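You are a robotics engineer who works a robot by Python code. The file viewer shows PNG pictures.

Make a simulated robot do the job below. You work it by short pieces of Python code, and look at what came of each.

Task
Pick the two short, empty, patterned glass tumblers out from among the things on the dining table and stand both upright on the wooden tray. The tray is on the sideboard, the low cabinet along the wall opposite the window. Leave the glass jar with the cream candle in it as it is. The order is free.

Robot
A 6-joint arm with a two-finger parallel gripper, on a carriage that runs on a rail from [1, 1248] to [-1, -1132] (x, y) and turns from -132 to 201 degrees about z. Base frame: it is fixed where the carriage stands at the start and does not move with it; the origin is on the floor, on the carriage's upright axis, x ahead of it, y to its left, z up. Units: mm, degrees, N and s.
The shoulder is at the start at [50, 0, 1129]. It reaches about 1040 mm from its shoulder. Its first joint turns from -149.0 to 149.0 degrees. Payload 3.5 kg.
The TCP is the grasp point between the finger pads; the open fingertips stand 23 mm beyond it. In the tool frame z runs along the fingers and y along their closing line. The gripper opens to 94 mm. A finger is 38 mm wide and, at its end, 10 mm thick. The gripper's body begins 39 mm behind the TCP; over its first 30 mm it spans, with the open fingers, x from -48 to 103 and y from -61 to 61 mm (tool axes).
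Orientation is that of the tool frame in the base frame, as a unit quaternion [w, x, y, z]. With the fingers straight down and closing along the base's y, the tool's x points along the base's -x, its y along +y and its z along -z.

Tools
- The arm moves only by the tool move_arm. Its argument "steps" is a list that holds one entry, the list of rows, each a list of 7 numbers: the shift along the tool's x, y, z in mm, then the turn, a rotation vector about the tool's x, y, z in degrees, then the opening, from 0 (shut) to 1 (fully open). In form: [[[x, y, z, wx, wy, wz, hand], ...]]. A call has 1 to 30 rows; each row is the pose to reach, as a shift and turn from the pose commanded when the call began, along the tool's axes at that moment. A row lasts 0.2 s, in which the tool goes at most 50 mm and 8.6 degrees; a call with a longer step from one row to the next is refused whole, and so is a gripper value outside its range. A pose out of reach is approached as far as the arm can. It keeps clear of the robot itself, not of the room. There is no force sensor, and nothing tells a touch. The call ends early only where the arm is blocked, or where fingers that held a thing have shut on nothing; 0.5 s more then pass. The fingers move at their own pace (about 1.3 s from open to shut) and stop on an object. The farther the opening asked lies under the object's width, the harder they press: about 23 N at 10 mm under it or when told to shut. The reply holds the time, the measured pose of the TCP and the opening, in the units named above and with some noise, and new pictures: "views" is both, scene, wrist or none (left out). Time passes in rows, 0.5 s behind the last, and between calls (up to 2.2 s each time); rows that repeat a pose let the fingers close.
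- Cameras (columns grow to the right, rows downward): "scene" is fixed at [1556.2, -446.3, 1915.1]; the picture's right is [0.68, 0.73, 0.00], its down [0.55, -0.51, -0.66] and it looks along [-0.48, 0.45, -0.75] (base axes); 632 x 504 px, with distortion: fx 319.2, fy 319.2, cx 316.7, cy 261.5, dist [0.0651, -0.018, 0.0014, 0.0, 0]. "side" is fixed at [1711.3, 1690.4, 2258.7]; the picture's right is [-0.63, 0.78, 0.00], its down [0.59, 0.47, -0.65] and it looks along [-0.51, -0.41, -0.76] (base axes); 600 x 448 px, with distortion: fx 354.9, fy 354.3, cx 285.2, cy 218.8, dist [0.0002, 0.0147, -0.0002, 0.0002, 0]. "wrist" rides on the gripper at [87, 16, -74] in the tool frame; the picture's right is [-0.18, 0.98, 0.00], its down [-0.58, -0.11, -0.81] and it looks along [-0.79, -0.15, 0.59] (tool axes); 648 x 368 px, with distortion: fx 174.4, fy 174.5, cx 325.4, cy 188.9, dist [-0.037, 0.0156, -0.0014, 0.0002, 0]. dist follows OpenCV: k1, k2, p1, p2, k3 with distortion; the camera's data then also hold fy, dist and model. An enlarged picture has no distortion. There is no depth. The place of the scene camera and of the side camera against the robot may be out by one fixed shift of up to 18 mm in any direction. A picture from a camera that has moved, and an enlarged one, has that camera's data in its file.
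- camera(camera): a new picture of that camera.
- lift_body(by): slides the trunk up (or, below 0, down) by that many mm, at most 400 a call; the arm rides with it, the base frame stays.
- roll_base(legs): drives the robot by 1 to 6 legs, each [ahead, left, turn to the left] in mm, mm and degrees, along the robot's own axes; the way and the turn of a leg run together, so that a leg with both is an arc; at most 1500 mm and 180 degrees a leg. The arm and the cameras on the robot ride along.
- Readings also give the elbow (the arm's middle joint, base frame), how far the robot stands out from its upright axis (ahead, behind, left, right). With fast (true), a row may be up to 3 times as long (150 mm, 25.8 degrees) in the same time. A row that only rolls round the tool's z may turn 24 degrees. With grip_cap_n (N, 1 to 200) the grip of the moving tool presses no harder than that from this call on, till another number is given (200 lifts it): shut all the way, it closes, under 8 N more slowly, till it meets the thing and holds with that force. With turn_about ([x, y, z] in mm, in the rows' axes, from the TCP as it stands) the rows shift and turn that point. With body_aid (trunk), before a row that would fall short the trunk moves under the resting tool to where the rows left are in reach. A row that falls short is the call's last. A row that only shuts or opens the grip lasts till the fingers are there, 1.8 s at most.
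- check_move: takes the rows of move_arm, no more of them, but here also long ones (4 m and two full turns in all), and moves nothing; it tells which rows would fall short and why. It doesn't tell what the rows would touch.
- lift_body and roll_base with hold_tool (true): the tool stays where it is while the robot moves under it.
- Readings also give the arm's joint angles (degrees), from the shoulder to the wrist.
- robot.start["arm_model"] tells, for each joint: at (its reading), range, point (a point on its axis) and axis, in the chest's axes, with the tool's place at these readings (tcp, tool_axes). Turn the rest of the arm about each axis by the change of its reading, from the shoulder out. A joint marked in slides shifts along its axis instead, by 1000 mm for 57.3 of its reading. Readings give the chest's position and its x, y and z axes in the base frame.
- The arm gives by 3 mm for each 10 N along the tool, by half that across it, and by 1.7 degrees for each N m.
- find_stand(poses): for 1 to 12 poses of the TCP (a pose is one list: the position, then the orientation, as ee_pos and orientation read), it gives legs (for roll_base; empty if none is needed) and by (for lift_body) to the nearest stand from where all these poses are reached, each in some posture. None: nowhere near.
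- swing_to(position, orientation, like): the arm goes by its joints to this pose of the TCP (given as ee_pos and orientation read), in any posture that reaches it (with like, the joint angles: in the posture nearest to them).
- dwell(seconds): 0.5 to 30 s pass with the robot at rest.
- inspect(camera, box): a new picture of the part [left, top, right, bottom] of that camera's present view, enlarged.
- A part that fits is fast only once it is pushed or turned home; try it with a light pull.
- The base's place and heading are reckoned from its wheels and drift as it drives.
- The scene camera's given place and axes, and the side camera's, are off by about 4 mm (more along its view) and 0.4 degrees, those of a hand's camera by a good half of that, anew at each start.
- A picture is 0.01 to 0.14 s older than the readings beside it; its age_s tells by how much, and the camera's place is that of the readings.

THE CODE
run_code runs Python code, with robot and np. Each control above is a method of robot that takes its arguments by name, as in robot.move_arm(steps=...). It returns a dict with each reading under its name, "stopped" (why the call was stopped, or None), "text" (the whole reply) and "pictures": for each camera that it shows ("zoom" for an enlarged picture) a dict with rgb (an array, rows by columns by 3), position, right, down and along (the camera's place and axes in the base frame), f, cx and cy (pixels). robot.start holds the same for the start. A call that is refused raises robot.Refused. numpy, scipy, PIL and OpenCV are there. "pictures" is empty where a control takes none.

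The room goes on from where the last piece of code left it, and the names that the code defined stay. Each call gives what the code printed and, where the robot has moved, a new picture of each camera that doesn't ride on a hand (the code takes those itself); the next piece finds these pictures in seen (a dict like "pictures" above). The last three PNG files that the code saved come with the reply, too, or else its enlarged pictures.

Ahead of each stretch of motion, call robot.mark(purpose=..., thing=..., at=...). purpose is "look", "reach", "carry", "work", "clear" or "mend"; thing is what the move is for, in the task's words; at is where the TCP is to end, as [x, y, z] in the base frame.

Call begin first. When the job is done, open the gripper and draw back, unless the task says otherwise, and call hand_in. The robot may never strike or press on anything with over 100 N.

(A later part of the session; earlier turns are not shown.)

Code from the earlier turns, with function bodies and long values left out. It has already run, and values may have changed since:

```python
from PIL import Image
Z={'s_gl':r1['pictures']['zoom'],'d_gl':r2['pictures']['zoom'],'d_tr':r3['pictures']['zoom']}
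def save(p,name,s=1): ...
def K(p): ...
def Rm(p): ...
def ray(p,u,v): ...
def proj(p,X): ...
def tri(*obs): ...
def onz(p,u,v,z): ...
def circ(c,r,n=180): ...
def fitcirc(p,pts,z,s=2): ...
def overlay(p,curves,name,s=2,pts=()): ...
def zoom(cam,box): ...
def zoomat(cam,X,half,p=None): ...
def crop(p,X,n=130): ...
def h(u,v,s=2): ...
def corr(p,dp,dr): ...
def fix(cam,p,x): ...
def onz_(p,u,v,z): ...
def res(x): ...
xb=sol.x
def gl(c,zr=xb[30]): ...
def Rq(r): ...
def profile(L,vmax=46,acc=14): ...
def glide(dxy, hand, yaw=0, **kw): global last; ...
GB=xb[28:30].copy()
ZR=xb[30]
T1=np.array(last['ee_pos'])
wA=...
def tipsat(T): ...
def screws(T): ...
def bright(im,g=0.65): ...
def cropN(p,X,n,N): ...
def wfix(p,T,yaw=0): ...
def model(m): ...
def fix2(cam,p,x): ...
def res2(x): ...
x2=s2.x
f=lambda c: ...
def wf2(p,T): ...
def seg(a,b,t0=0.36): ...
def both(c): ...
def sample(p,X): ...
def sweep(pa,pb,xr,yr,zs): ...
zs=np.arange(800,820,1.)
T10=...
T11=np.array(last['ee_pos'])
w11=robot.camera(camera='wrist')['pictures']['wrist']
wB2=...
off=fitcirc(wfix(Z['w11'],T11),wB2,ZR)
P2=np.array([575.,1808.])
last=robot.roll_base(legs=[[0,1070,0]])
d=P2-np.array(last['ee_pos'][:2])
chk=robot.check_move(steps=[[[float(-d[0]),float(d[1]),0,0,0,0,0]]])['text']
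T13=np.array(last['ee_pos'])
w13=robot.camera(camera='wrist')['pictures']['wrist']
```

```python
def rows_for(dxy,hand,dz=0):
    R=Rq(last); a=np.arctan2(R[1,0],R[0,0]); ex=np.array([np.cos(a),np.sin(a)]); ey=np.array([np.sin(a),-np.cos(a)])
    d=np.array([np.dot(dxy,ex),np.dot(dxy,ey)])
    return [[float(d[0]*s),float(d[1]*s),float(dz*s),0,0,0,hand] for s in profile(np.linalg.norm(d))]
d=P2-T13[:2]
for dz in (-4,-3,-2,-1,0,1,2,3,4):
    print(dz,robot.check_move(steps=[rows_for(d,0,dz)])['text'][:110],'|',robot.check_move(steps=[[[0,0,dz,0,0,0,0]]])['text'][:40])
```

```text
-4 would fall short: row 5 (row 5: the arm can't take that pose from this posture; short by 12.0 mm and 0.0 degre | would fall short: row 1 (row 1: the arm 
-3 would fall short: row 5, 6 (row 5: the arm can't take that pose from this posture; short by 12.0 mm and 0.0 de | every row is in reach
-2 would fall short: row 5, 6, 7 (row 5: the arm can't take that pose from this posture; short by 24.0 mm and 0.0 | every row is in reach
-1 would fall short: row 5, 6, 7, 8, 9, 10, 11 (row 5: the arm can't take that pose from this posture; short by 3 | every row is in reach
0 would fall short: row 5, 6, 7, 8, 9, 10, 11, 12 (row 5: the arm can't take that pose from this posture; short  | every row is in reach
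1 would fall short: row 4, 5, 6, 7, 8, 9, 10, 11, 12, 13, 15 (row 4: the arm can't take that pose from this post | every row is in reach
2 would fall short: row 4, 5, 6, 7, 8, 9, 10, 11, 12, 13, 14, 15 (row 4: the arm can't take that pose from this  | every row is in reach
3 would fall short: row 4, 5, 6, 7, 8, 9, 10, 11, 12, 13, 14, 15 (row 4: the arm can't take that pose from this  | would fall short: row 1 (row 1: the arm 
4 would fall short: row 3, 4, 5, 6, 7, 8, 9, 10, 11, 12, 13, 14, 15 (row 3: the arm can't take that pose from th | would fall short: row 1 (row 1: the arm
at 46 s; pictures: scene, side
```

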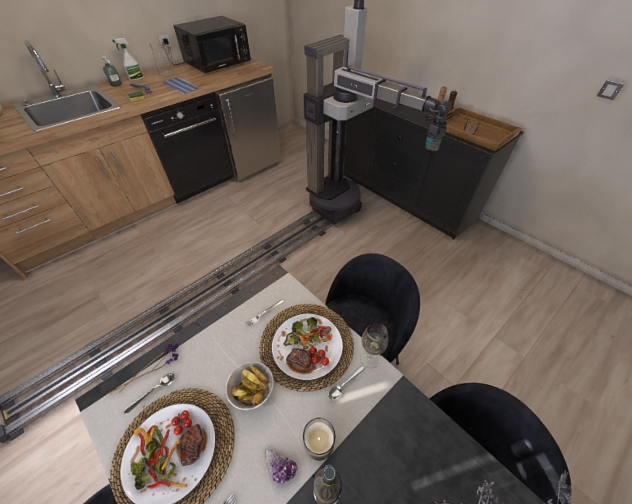

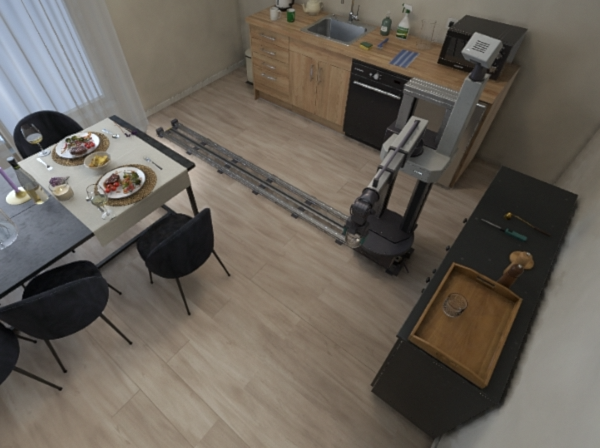

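```python
def rows_for(dxy,hand,z0=0,dz=0,vmax=46):
    R=Rq(last); a=np.arctan2(R[1,0],R[0,0]); ex=np.array([np.cos(a),np.sin(a)]); ey=np.array([np.sin(a),-np.cos(a)])
    d=np.array([np.dot(dxy,ex),np.dot(dxy,ey)])
    return [[float(d[0]*s),float(d[1]*s),float(z0+dz*s),0,0,0,hand] for s in profile(np.linalg.norm(d),vmax)]
for vmax in (46,38,30,24):
  for z0 in (-1.5,-1,-.6,-.3,0,.5):
    print(vmax,z0,robot.check_move(steps=[rows_for(d,0,z0,0,vmax)])['text'][:60])
```

```text
46 -1.5 every row is in reach
46 -1 would fall short: row 5, 6, 7, 9 (row 5: the arm can't take 
46 -0.6 would fall short: row 5, 6, 7, 8, 9, 10, 11 (row 5: the arm 
46 -0.3 would fall short: row 5, 6, 7, 8, 9, 10, 11, 12 (row 5: the 
46 0 would fall short: row 5, 6, 7, 8, 9, 10, 11, 12 (row 5: the 
46 0.5 would fall short: row 3, 4, 5, 6, 7, 8, 9, 10, 11, 12, 13 (r
38 -1.5 every row is in reach
38 -1 would fall short: row 6, 9 (row 6: the arm can't take that p
38 -0.6 would fall short: row 5, 6, 7, 9, 10, 11 (row 5: the arm can
38 -0.3 would fall short: row 5, 6, 7, 8, 9, 10, 11, 12 (row 5: the 
38 0 would fall short: row 5, 6, 7, 8, 9, 10, 11, 12 (row 5: the 
38 0.5 would fall short: row 3, 4, 5, 6, 7, 8, 9, 10, 11, 12, 13 (r
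30 -1.5 every row is in reach
30 -1 every row is in reach
30 -0.6 would fall short: row 5, 6, 7, 9, 11 (row 5: the arm can't t
30 -0.3 would fall short: row 5, 6, 7, 8, 9, 10, 11, 12 (row 5: the 
30 0 would fall short: row 5, 6, 7, 8, 9, 10, 11, 12 (row 5: the 
30 0.5 would fall short: row 3, 4, 5, 6, 7, 8, 9, 10, 11, 12, 13, 2
24 -1.5 every row is in reach
24 -1 every row is in reach
24 -0.6 would fall short: row 5, 6, 7, 9 (row 5: the arm can't take 
24 -0.3 would fall short: row 5, 6, 7, 8, 9, 10, 11, 12 (row 5: the 
24 0 would fall short: row 5, 6, 7, 8, 9, 10, 11, 12, 20 (row 5: 
24 0.5 would fall short: row 3, 4, 5, 6, 7, 8, 9, 10, 11, 12, 13, 2
at 46 s; pictures: scene, side
```

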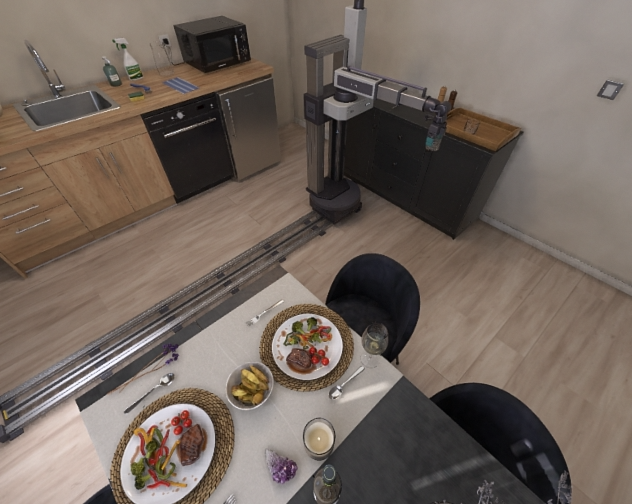

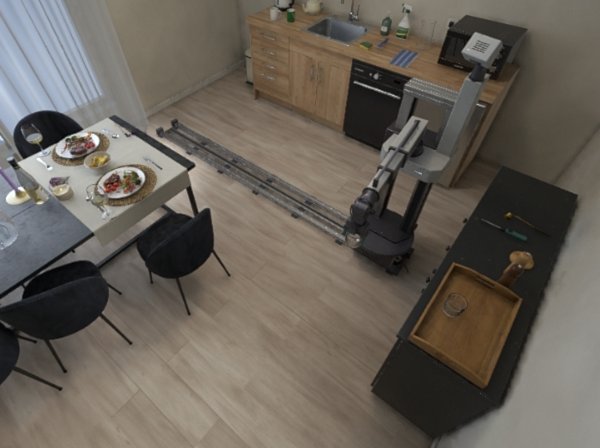

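```python
ok=[z0 for z0 in np.arange(-4.5,-.9,.25) if 'every row' in robot.check_move(steps=[rows_for(d,0,z0)])['text']]
print(ok); z0=float(np.median(ok)); rows=rows_for(d,0,z0)
assert 'every row' in robot.check_move(steps=[rows])['text']
robot.mark(purpose='carry',thing='second patterned glass tumbler',at=[575,1808,863.5])
last=robot.move_arm(steps=[rows]); print(last['text']); T14=np.array(last['ee_pos'])
w14=robot.camera(camera='wrist')['pictures']['wrist']
overlay(wf2(w14,T14),[both(seg('FLf','FRf',.1)),both(seg('BLf','BRf',.2)),both(seg('FLt','FRt',.1)),both(seg('BLt','BRt',.25))],'a.png')
Z['w14d']=zoom('wrist',[220,70,480,218])
Image.fromarray(np.hstack([Z['w12d']['rgb'],Z['w14d']['rgb']])).save('b.png')
Z['d_h14']=zoom('side',[410,225,560,337])
overlay(fix2('side',Z['d_h14'],x2),[circ((T14[0]+3,T14[1],809.5),42)],'c.png',pts=screws(T14))
```

```text
[np.float64(-3.0), np.float64(-2.75), np.float64(-2.5), np.float64(-2.25), np.float64(-2.0), np.float64(-1.75), np.float64(-1.5)]
t: 48.4
ee_pos: [619.4, 1655.8, 958.2]
orientation: [0.0, -0.002, 1.0, 0.0]
width: 81.5
joint angles: [-37.1, 0.0, 8.9, 9.1, 0.0, -90.0, 37.1]
elbow: [539.5, 1595.4, 1128.5]
out of reach, approached as far as the arm can: row 11 (row 11: the arm can't take that pose from this posture; short by 46.0 mm and 0.0 degrees)
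joints allow a turn about the tool's z of: [130.0, -210.0]
trunk travel left (down, up): [-653.0, 317.0]
robot x, y, heading: [0.4, 1229.1, -0.1]
stands out: [672.0, 219.0, 485.0, 2568.0]
chest position: [0.8, 1225.5, 1130.3]
chest axes: [[1.0, 0.0014, -0.0002], [-0.0014, 1.0, 0.0001], [0.0002, -0.0001, 1.0]]
at 48 s; pictures: scene, side, a.png, b.png, c.png
```

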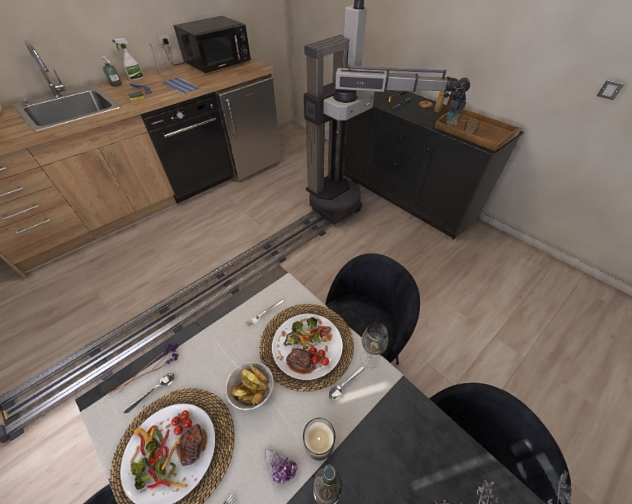

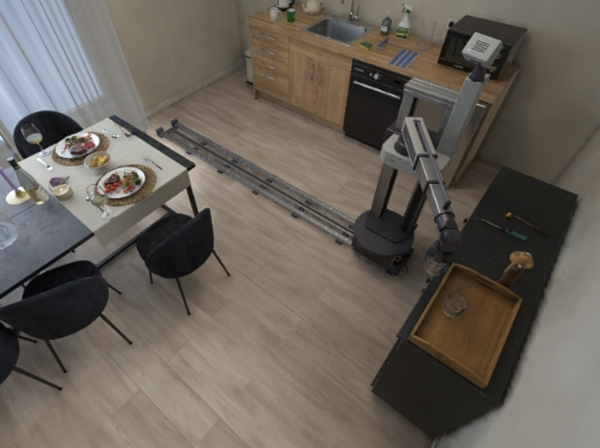

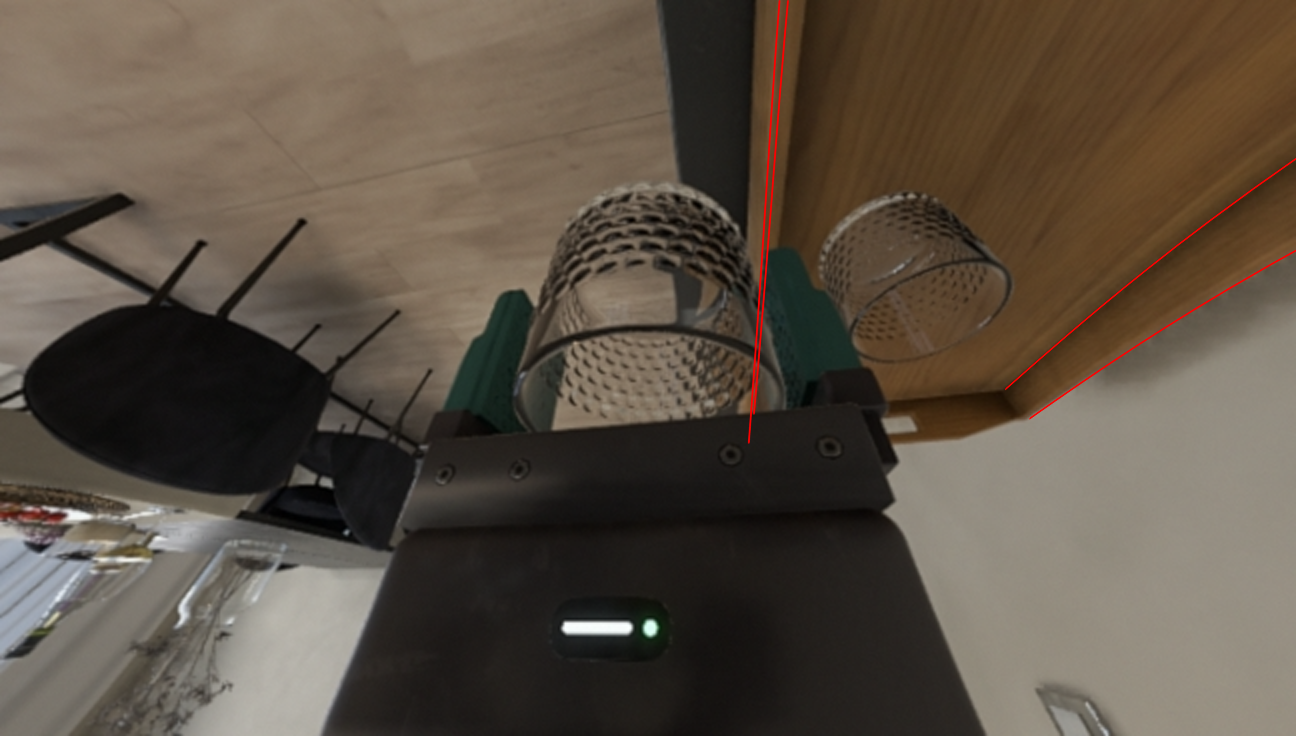

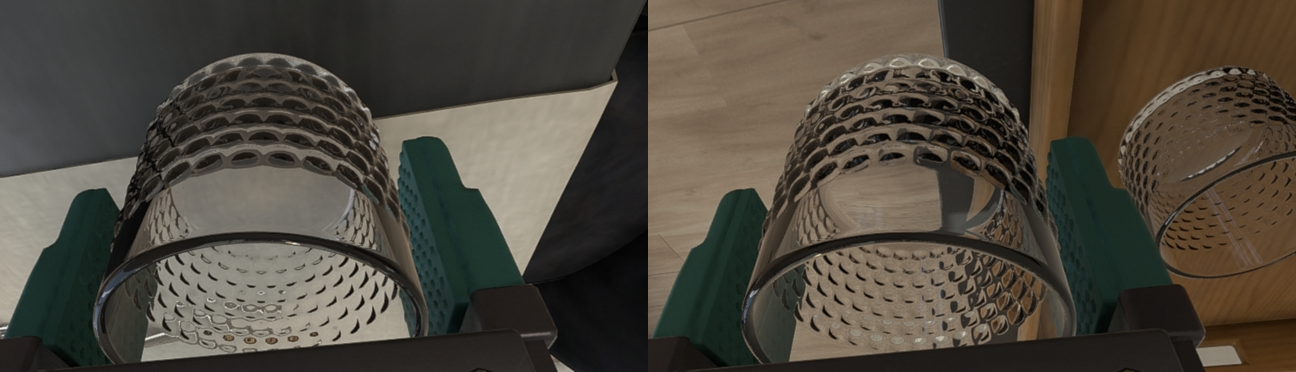

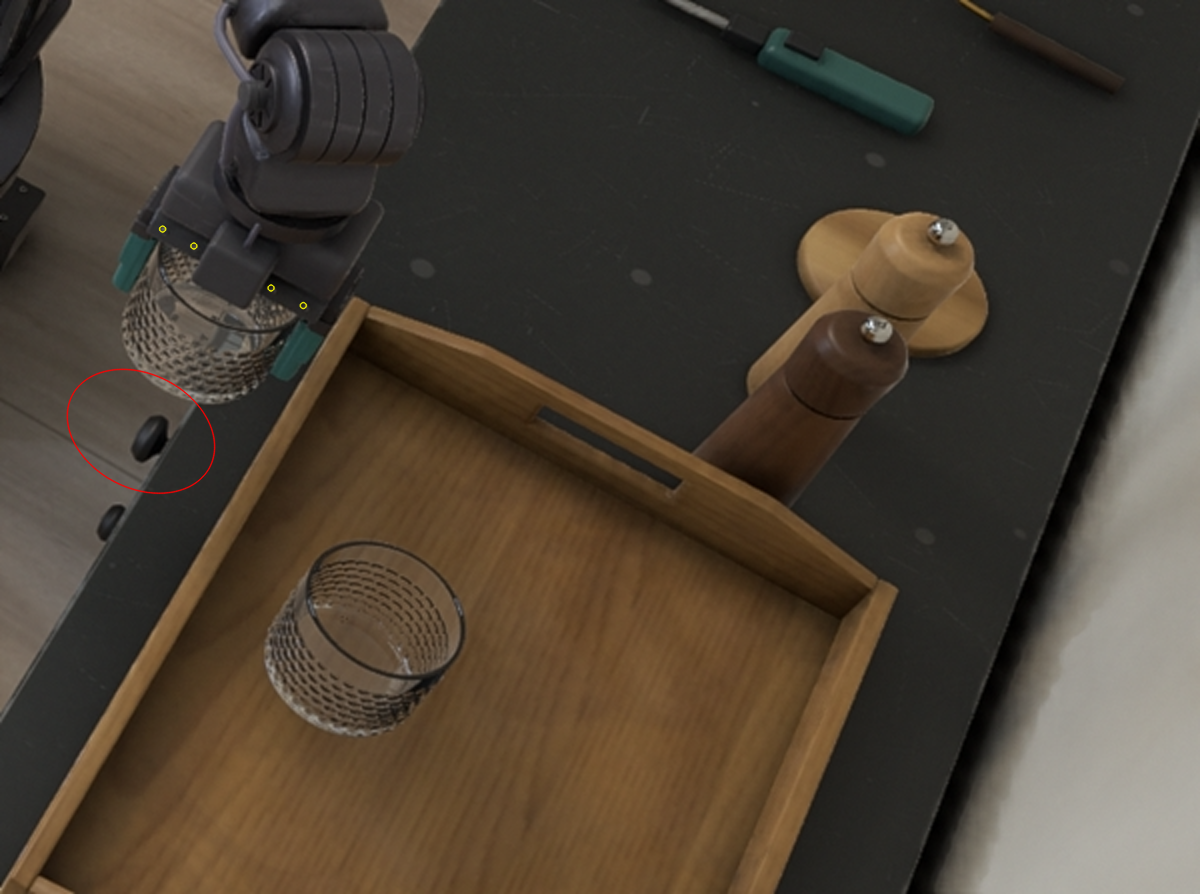

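```python
d=P2-T14[:2]
z0s=np.arange(-3,3.1,.5); dzs=[-1.5,-1,-.5,0,.5,1,1.5]
print(z0s)
for dz in dzs:
    print('%5.1f'%dz,''.join(' O' if 'every row' in robot.check_move(steps=[rows_for(d,0,z0,dz,30)])['text'] else ' .' for z0 in z0s))
```

```text
[-3.  -2.5 -2.  -1.5 -1.  -0.5  0.   0.5  1.   1.5  2.   2.5  3. ]
 -1.5  . . . . . . . . O O O O O
 -1.0  . . . . . . . O O O O O O
 -0.5  . . . . . . O O O O O O O
  0.0  . . . . . O O O O O O O O
  0.5  . . . . . O O O O O O O O
  1.0  . . . . O O O O O O O O O
  1.5  . . . . O O O O O O O O .
at 48 s; pictures: scene, side
```

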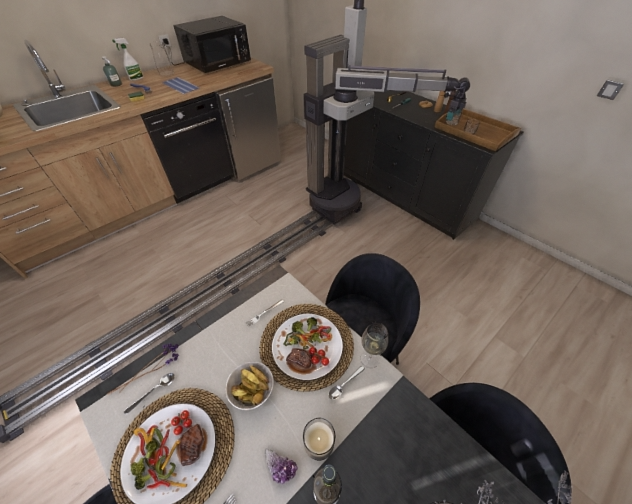

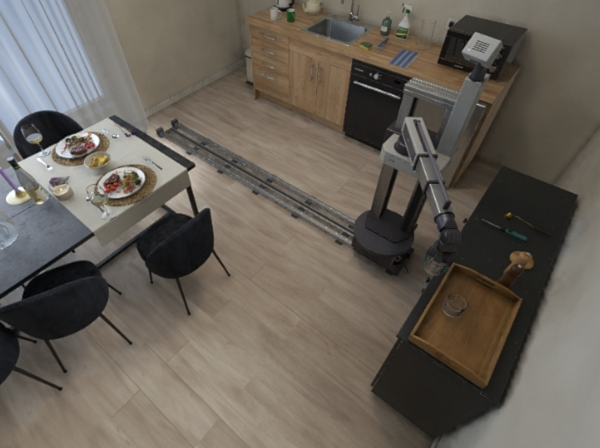

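```python
rows=rows_for(d,0,1.1,.5,30)
assert 'every row' in robot.check_move(steps=[rows])['text']
last=robot.move_arm(steps=[rows]); print(last['text']); T15=np.array(last['ee_pos'])
w15=robot.camera(camera='wrist')['pictures']['wrist']
overlay(wf2(w15,T15),[both(seg('FLf','FRf',.1)),both(seg('BLf','BRf',.2)),both(seg('FLt','FRt',.1)),both(seg('BLt','BRt',.25))],'a.png')
Z['s_h15']=zoom('scene',[420,65,535,157]);overlay(fix2('scene',Z['s_h15'],x2),[circ((T15[0]+3,T15[1],809.5),42)],'b.png',pts=screws(T15)[:2])
Z['d_h15']=zoom('side',[410,225,560,337])
overlay(fix2('side',Z['d_h15'],x2),[circ((T15[0]+3,T15[1],809.5),42)],'c.png',pts=screws(T15))
```

```text
t: 50.6
ee_pos: [574.7, 1811.3, 956.7]
orientation: [0.0, -0.002, 1.0, -0.001]
width: 81.5
joint angles: [-48.1, 0.0, 11.0, 11.1, 0.0, -90.0, 48.1]
elbow: [507.3, 1737.6, 1128.8]
joints allow a turn about the tool's z of: [120.0, -220.0]
trunk travel left (down, up): [-653.0, 317.0]
robot x, y, heading: [0.4, 1229.1, -0.1]
stands out: [627.0, 219.0, 640.0, 2568.0]
chest position: [0.8, 1225.8, 1130.3]
chest axes: [[1.0, 0.0015, -0.0001], [-0.0015, 1.0, -0.0001], [0.0001, 0.0001, 1.0]]
at 51 s; pictures: scene, side, a.png, b.png, c.png
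```

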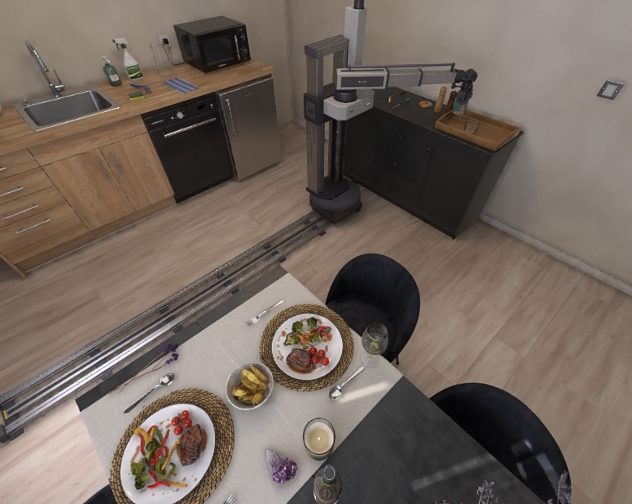

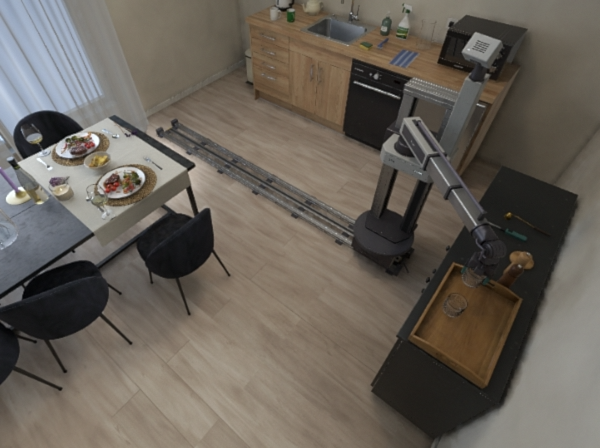

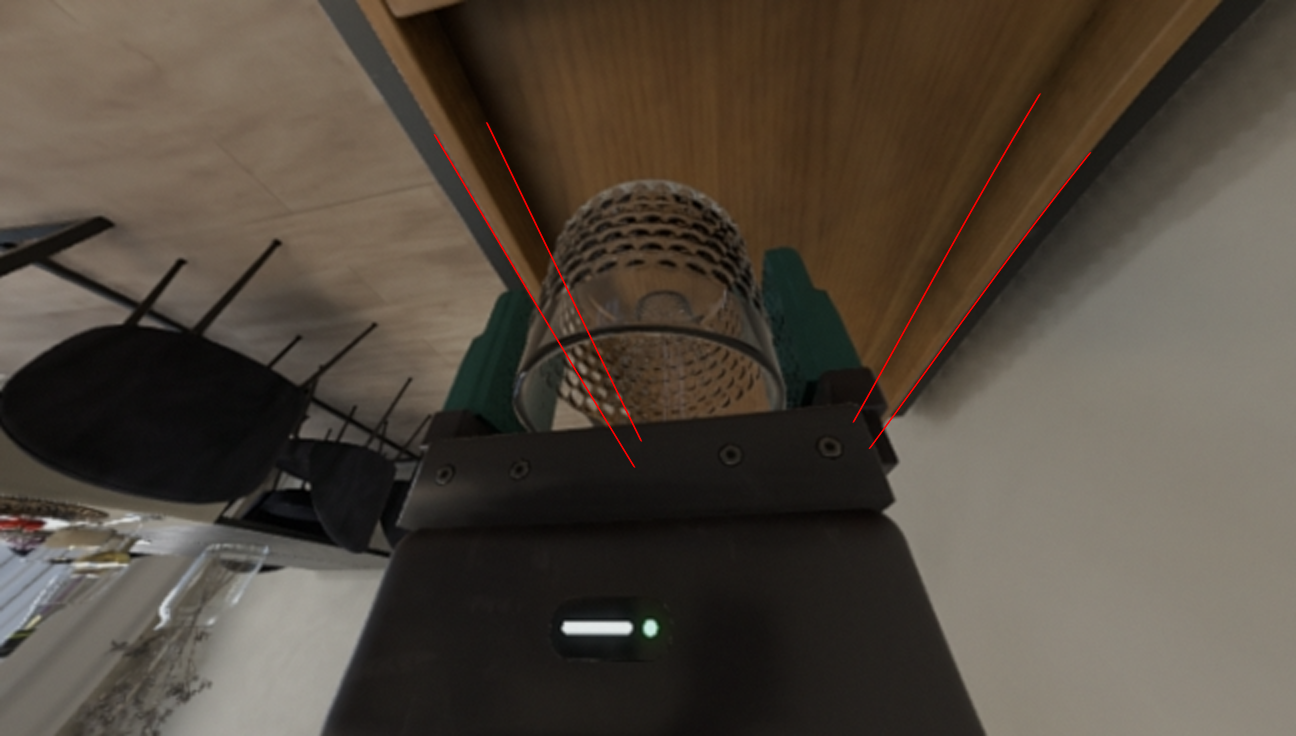

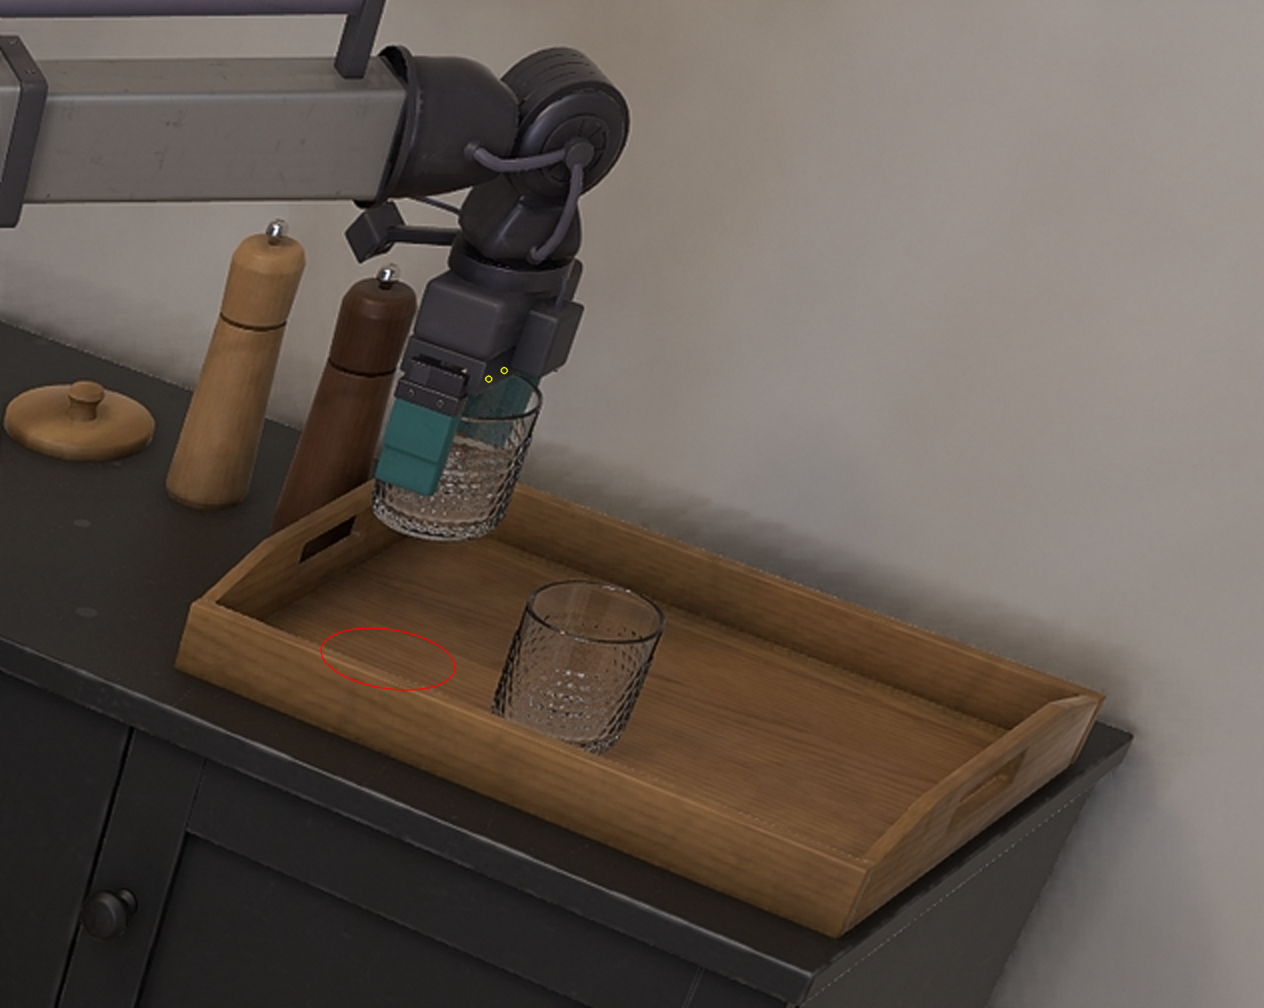

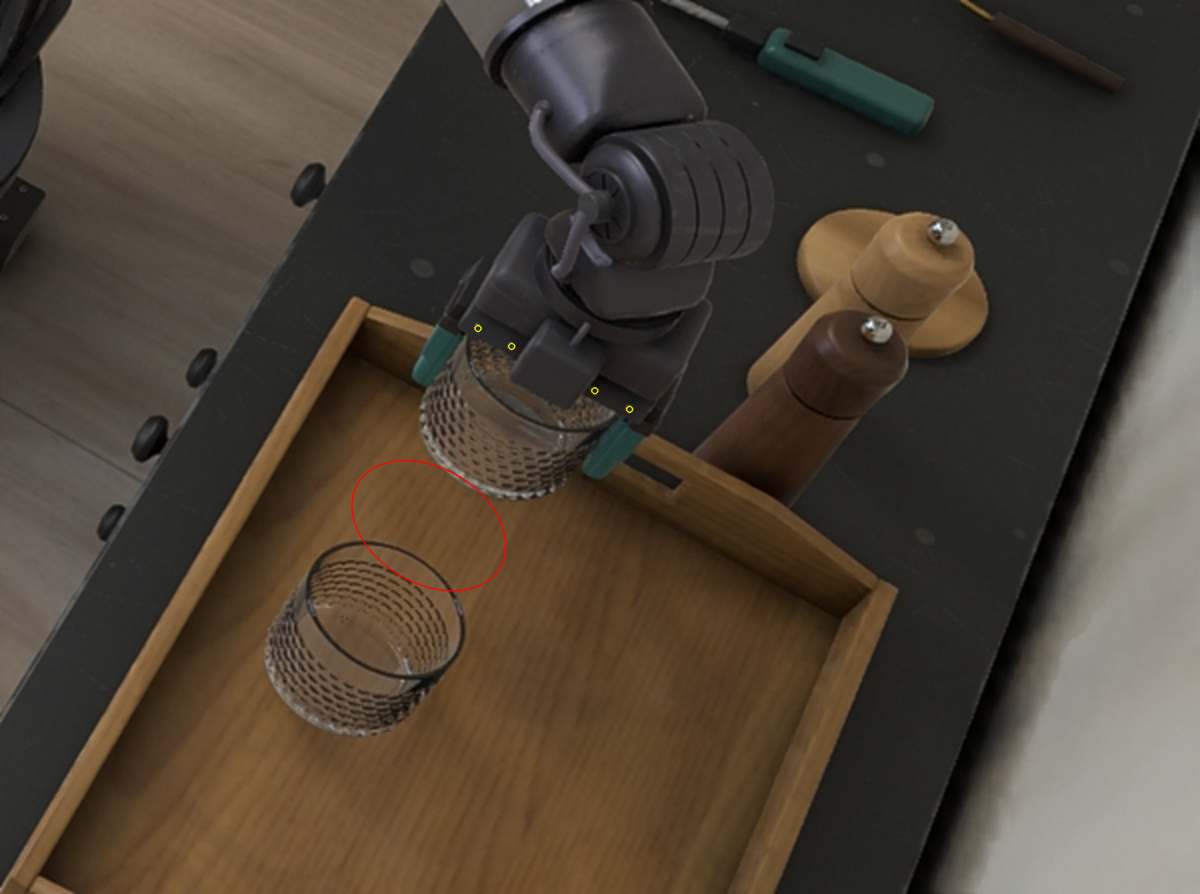

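```python
last=robot.lift_body(by=-93); print(last['text']); T16=np.array(last['ee_pos'])
w16=robot.camera(camera='wrist')['pictures']['wrist']
Z['w16d']=zoom('wrist',[220,70,480,218])
overlay(wf2(w16,T15-[0,0,93]),[both(seg('FLf','FRf',.1)),both(seg('BLf','BRf',.2)),both(seg('FLt','FRt',.1)),both(seg('BLt','BRt',.25))],'a.png')
Image.fromarray(np.hstack([Z['w14d']['rgb'],Z['w16d']['rgb']])).save('b.png')
print(T15[2]-93);print(np.c_[zs,sweep(wf2(w15,T15),wf2(w16,T15-[0,0,93]),(570,650),(1900,1990),zs)].T)
```

```text
t: 52.2
ee_pos: [574.5, 1811.4, 863.4]
orientation: [0.0, -0.002, 1.0, -0.001]
width: 81.5
joint angles: [-48.1, 0.0, 11.0, 11.1, 0.0, -90.1, 48.1]
elbow: [507.5, 1738.7, 1035.8]
trunk travel left (down, up): [-560.0, 410.0]
robot x, y, heading: [0.4, 1229.1, -0.1]
stands out: [628.0, 218.0, 640.0, 2568.0]
chest position: [1.1, 1224.7, 1036.8]
chest axes: [[1.0, 0.0015, -0.0002], [-0.0015, 1.0, -0.0002], [0.0002, 0.0002, 1.0]]
863.7
[[800.   801.   802.   803.   804.   805.   806.   807.   808.   809.   810.   811.   812.   813.   814.   815.   816.   817.   818.   819.  ]
 [  0.22   0.25   0.29   0.33   0.36   0.39   0.42   0.44   0.45   0.44   0.42   0.38   0.36   0.34   0.3    0.24   0.17   0.11   0.06   0.02]]
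at 52 s; pictures: scene, side, a.png, b.png
```

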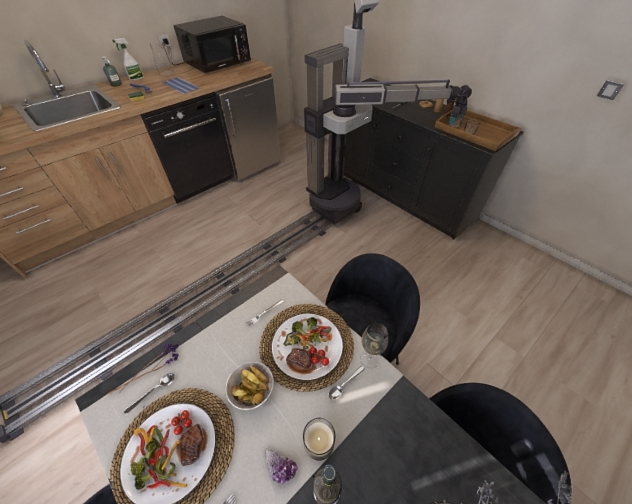

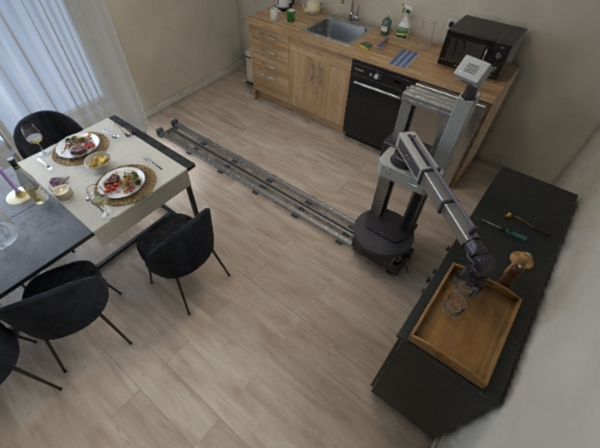

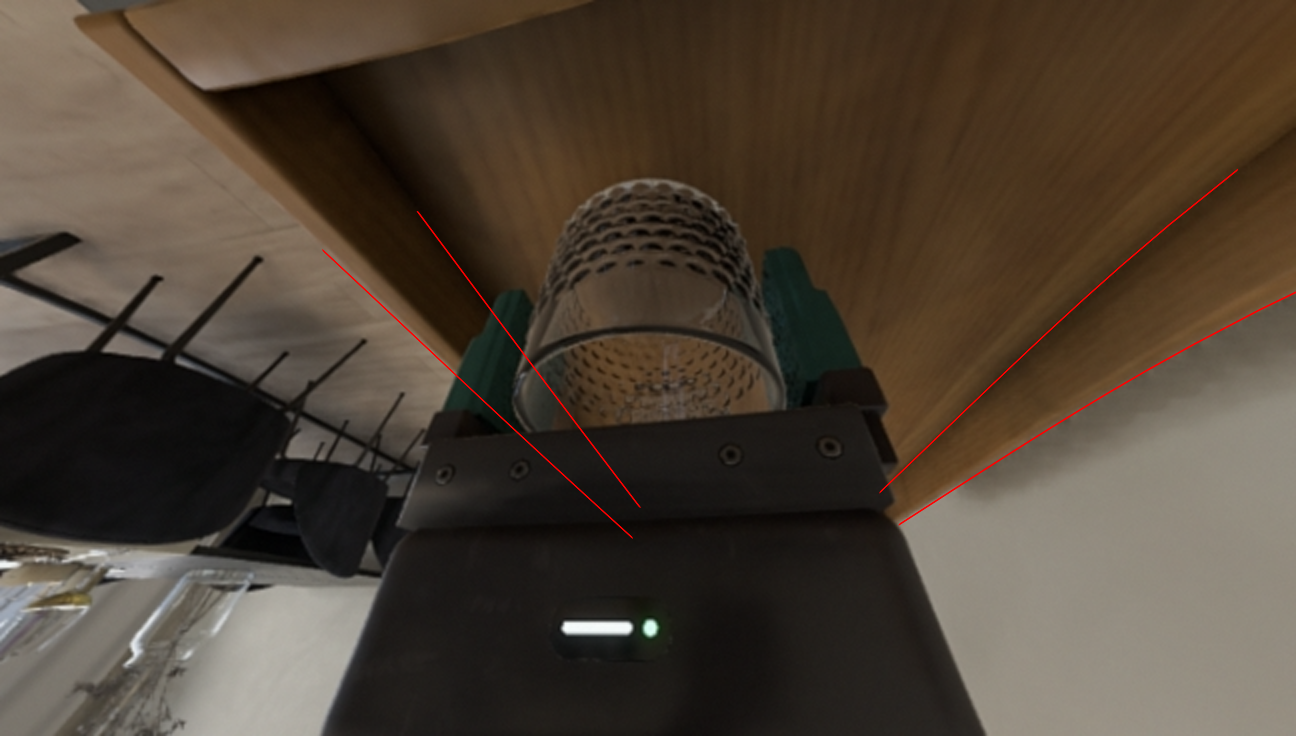

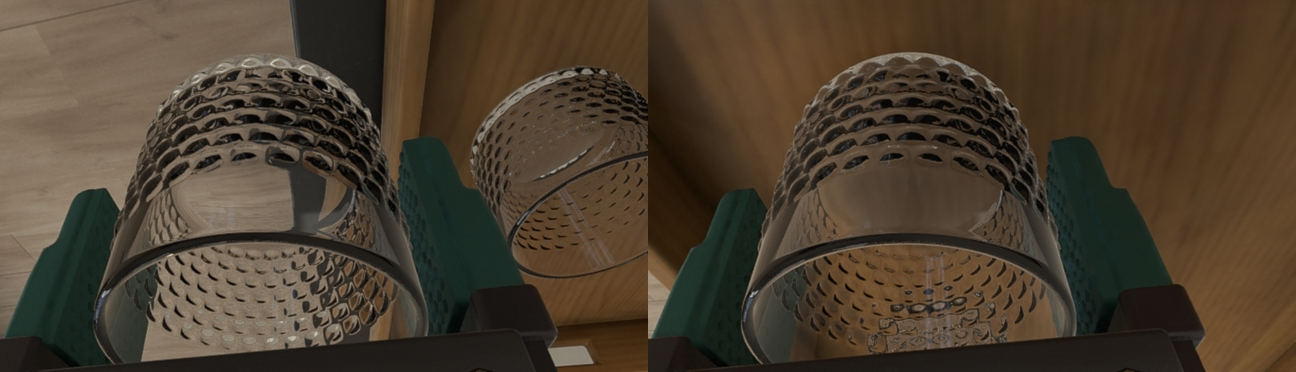

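```python
robot.mark(purpose='clear',thing='second patterned glass tumbler',at=[575,1811,1043])
last=robot.move_arm(steps=[[[0,0,0,0,0,0,1]]]); print(last['text'])
assert last['width']>92
last=robot.lift_body(by=180); print(last['text'])
save(zoom('scene',[420,75,535,165]),'a.png',2)
save(zoom('side',[390,230,570,400]),'b.png',2)
Image.fromarray(np.hstack([Z['d_tab']['rgb'],zoom('side',[0,100,200,250])['rgb']])).save('c.png')
```

```text
t: 53.0
ee_pos: [574.5, 1811.3, 863.8]
orientation: [0.0, -0.002, 1.0, -0.001]
width: 94.1
joint angles: [-48.1, 0.0, 11.0, 11.1, 0.0, -90.1, 48.1]
elbow: [507.5, 1738.7, 1035.8]
joints allow a turn about the tool's z of: [120.0, -220.0]
trunk travel left (down, up): [-560.0, 410.0]
robot x, y, heading: [0.4, 1229.1, -0.1]
stands out: [628.0, 219.0, 646.0, 2568.0]
chest position: [1.0, 1224.5, 1036.9]
chest axes: [[1.0, 0.0015, 0.0], [-0.0015, 1.0, 0.0], [0.0, 0.0, 1.0]]
t: 55.4
ee_pos: [573.2, 1811.1, 1043.9]
orientation: [0.0, -0.002, 1.0, -0.001]
width: 94.1
joint angles: [-48.1, 0.0, 11.0, 11.1, 0.0, -90.1, 48.1]
elbow: [508.5, 1736.8, 1217.6]
trunk travel left (down, up): [-740.0, 230.0]
robot x, y, heading: [0.4, 1229.1, -0.1]
stands out: [627.0, 218.0, 646.0, 2568.0]
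chest position: [0.2, 1225.2, 1216.9]
chest axes: [[1.0, 0.0015, 0.0], [-0.0015, 1.0, 0.0], [0.0, 0.0, 1.0]]
at 55 s; pictures: scene, side, a.png, b.png, c.png
```

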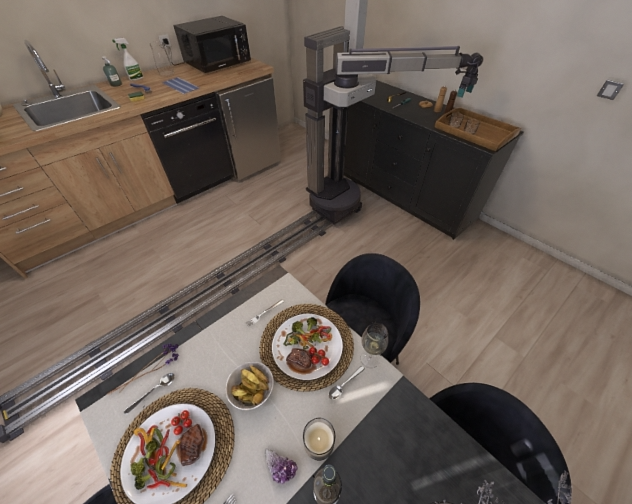

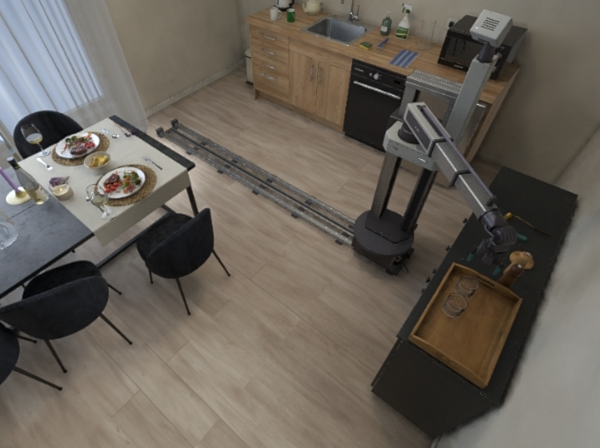

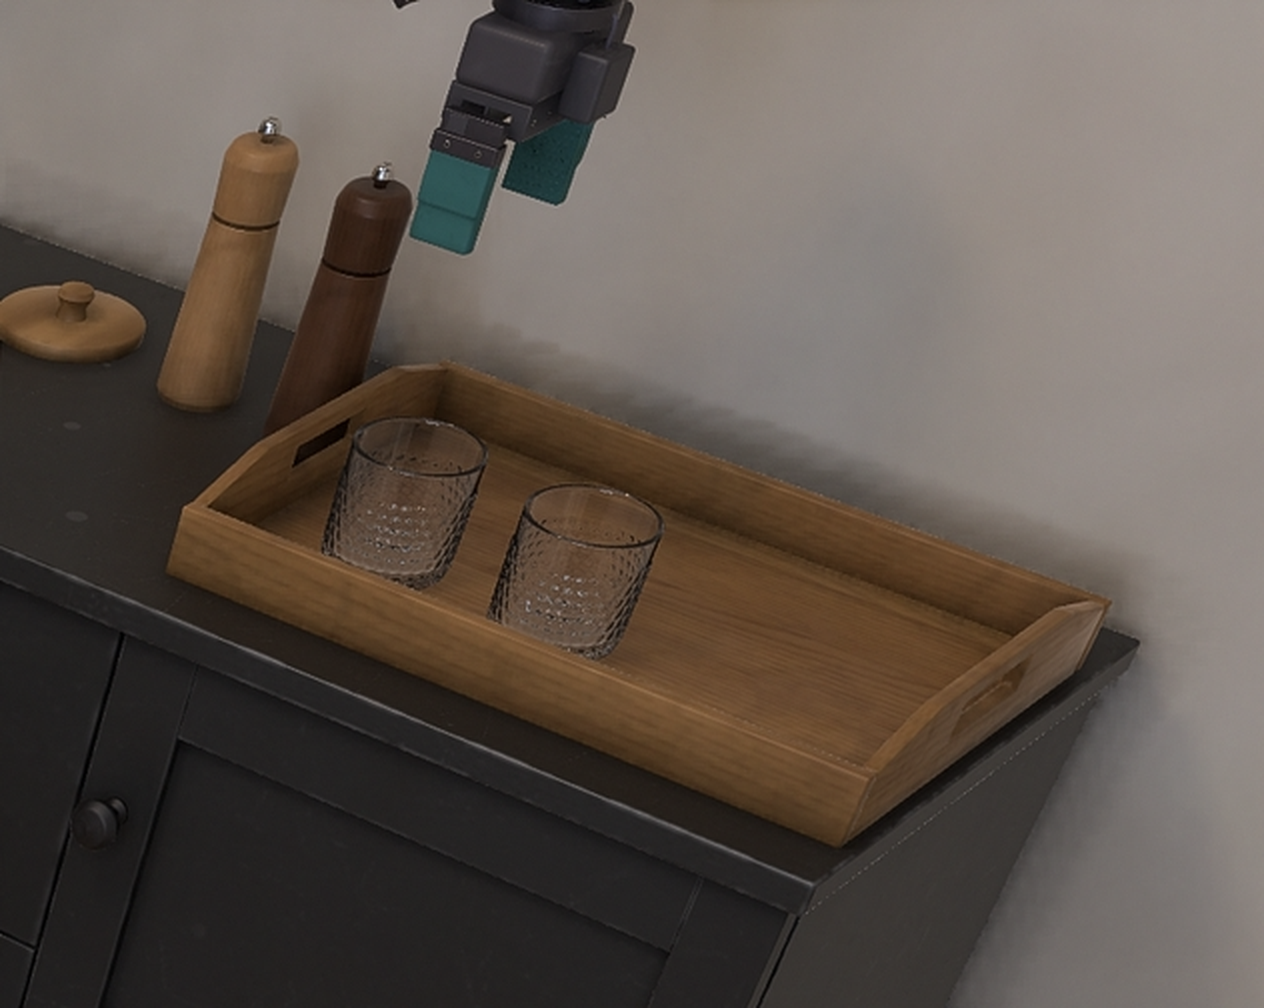

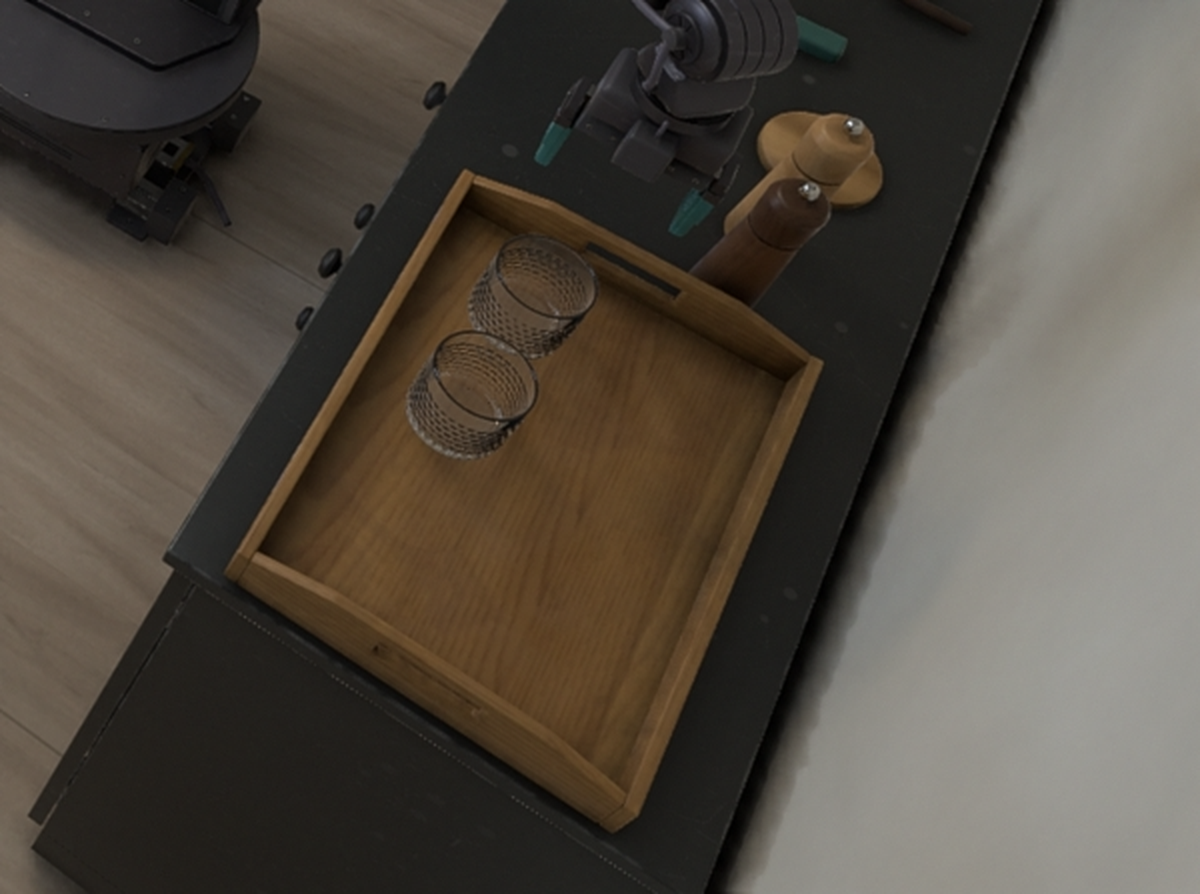

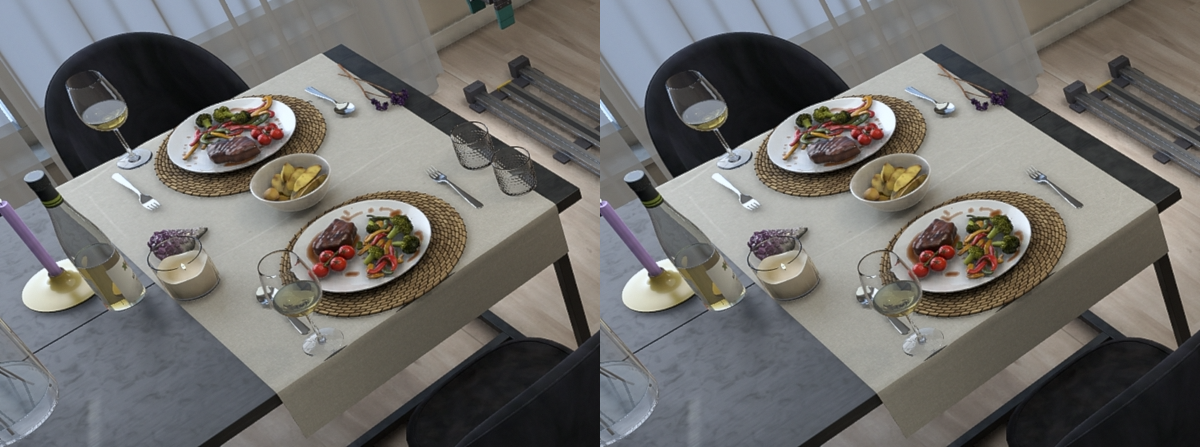

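Request:
hand_in()

```text
Handed in.
```

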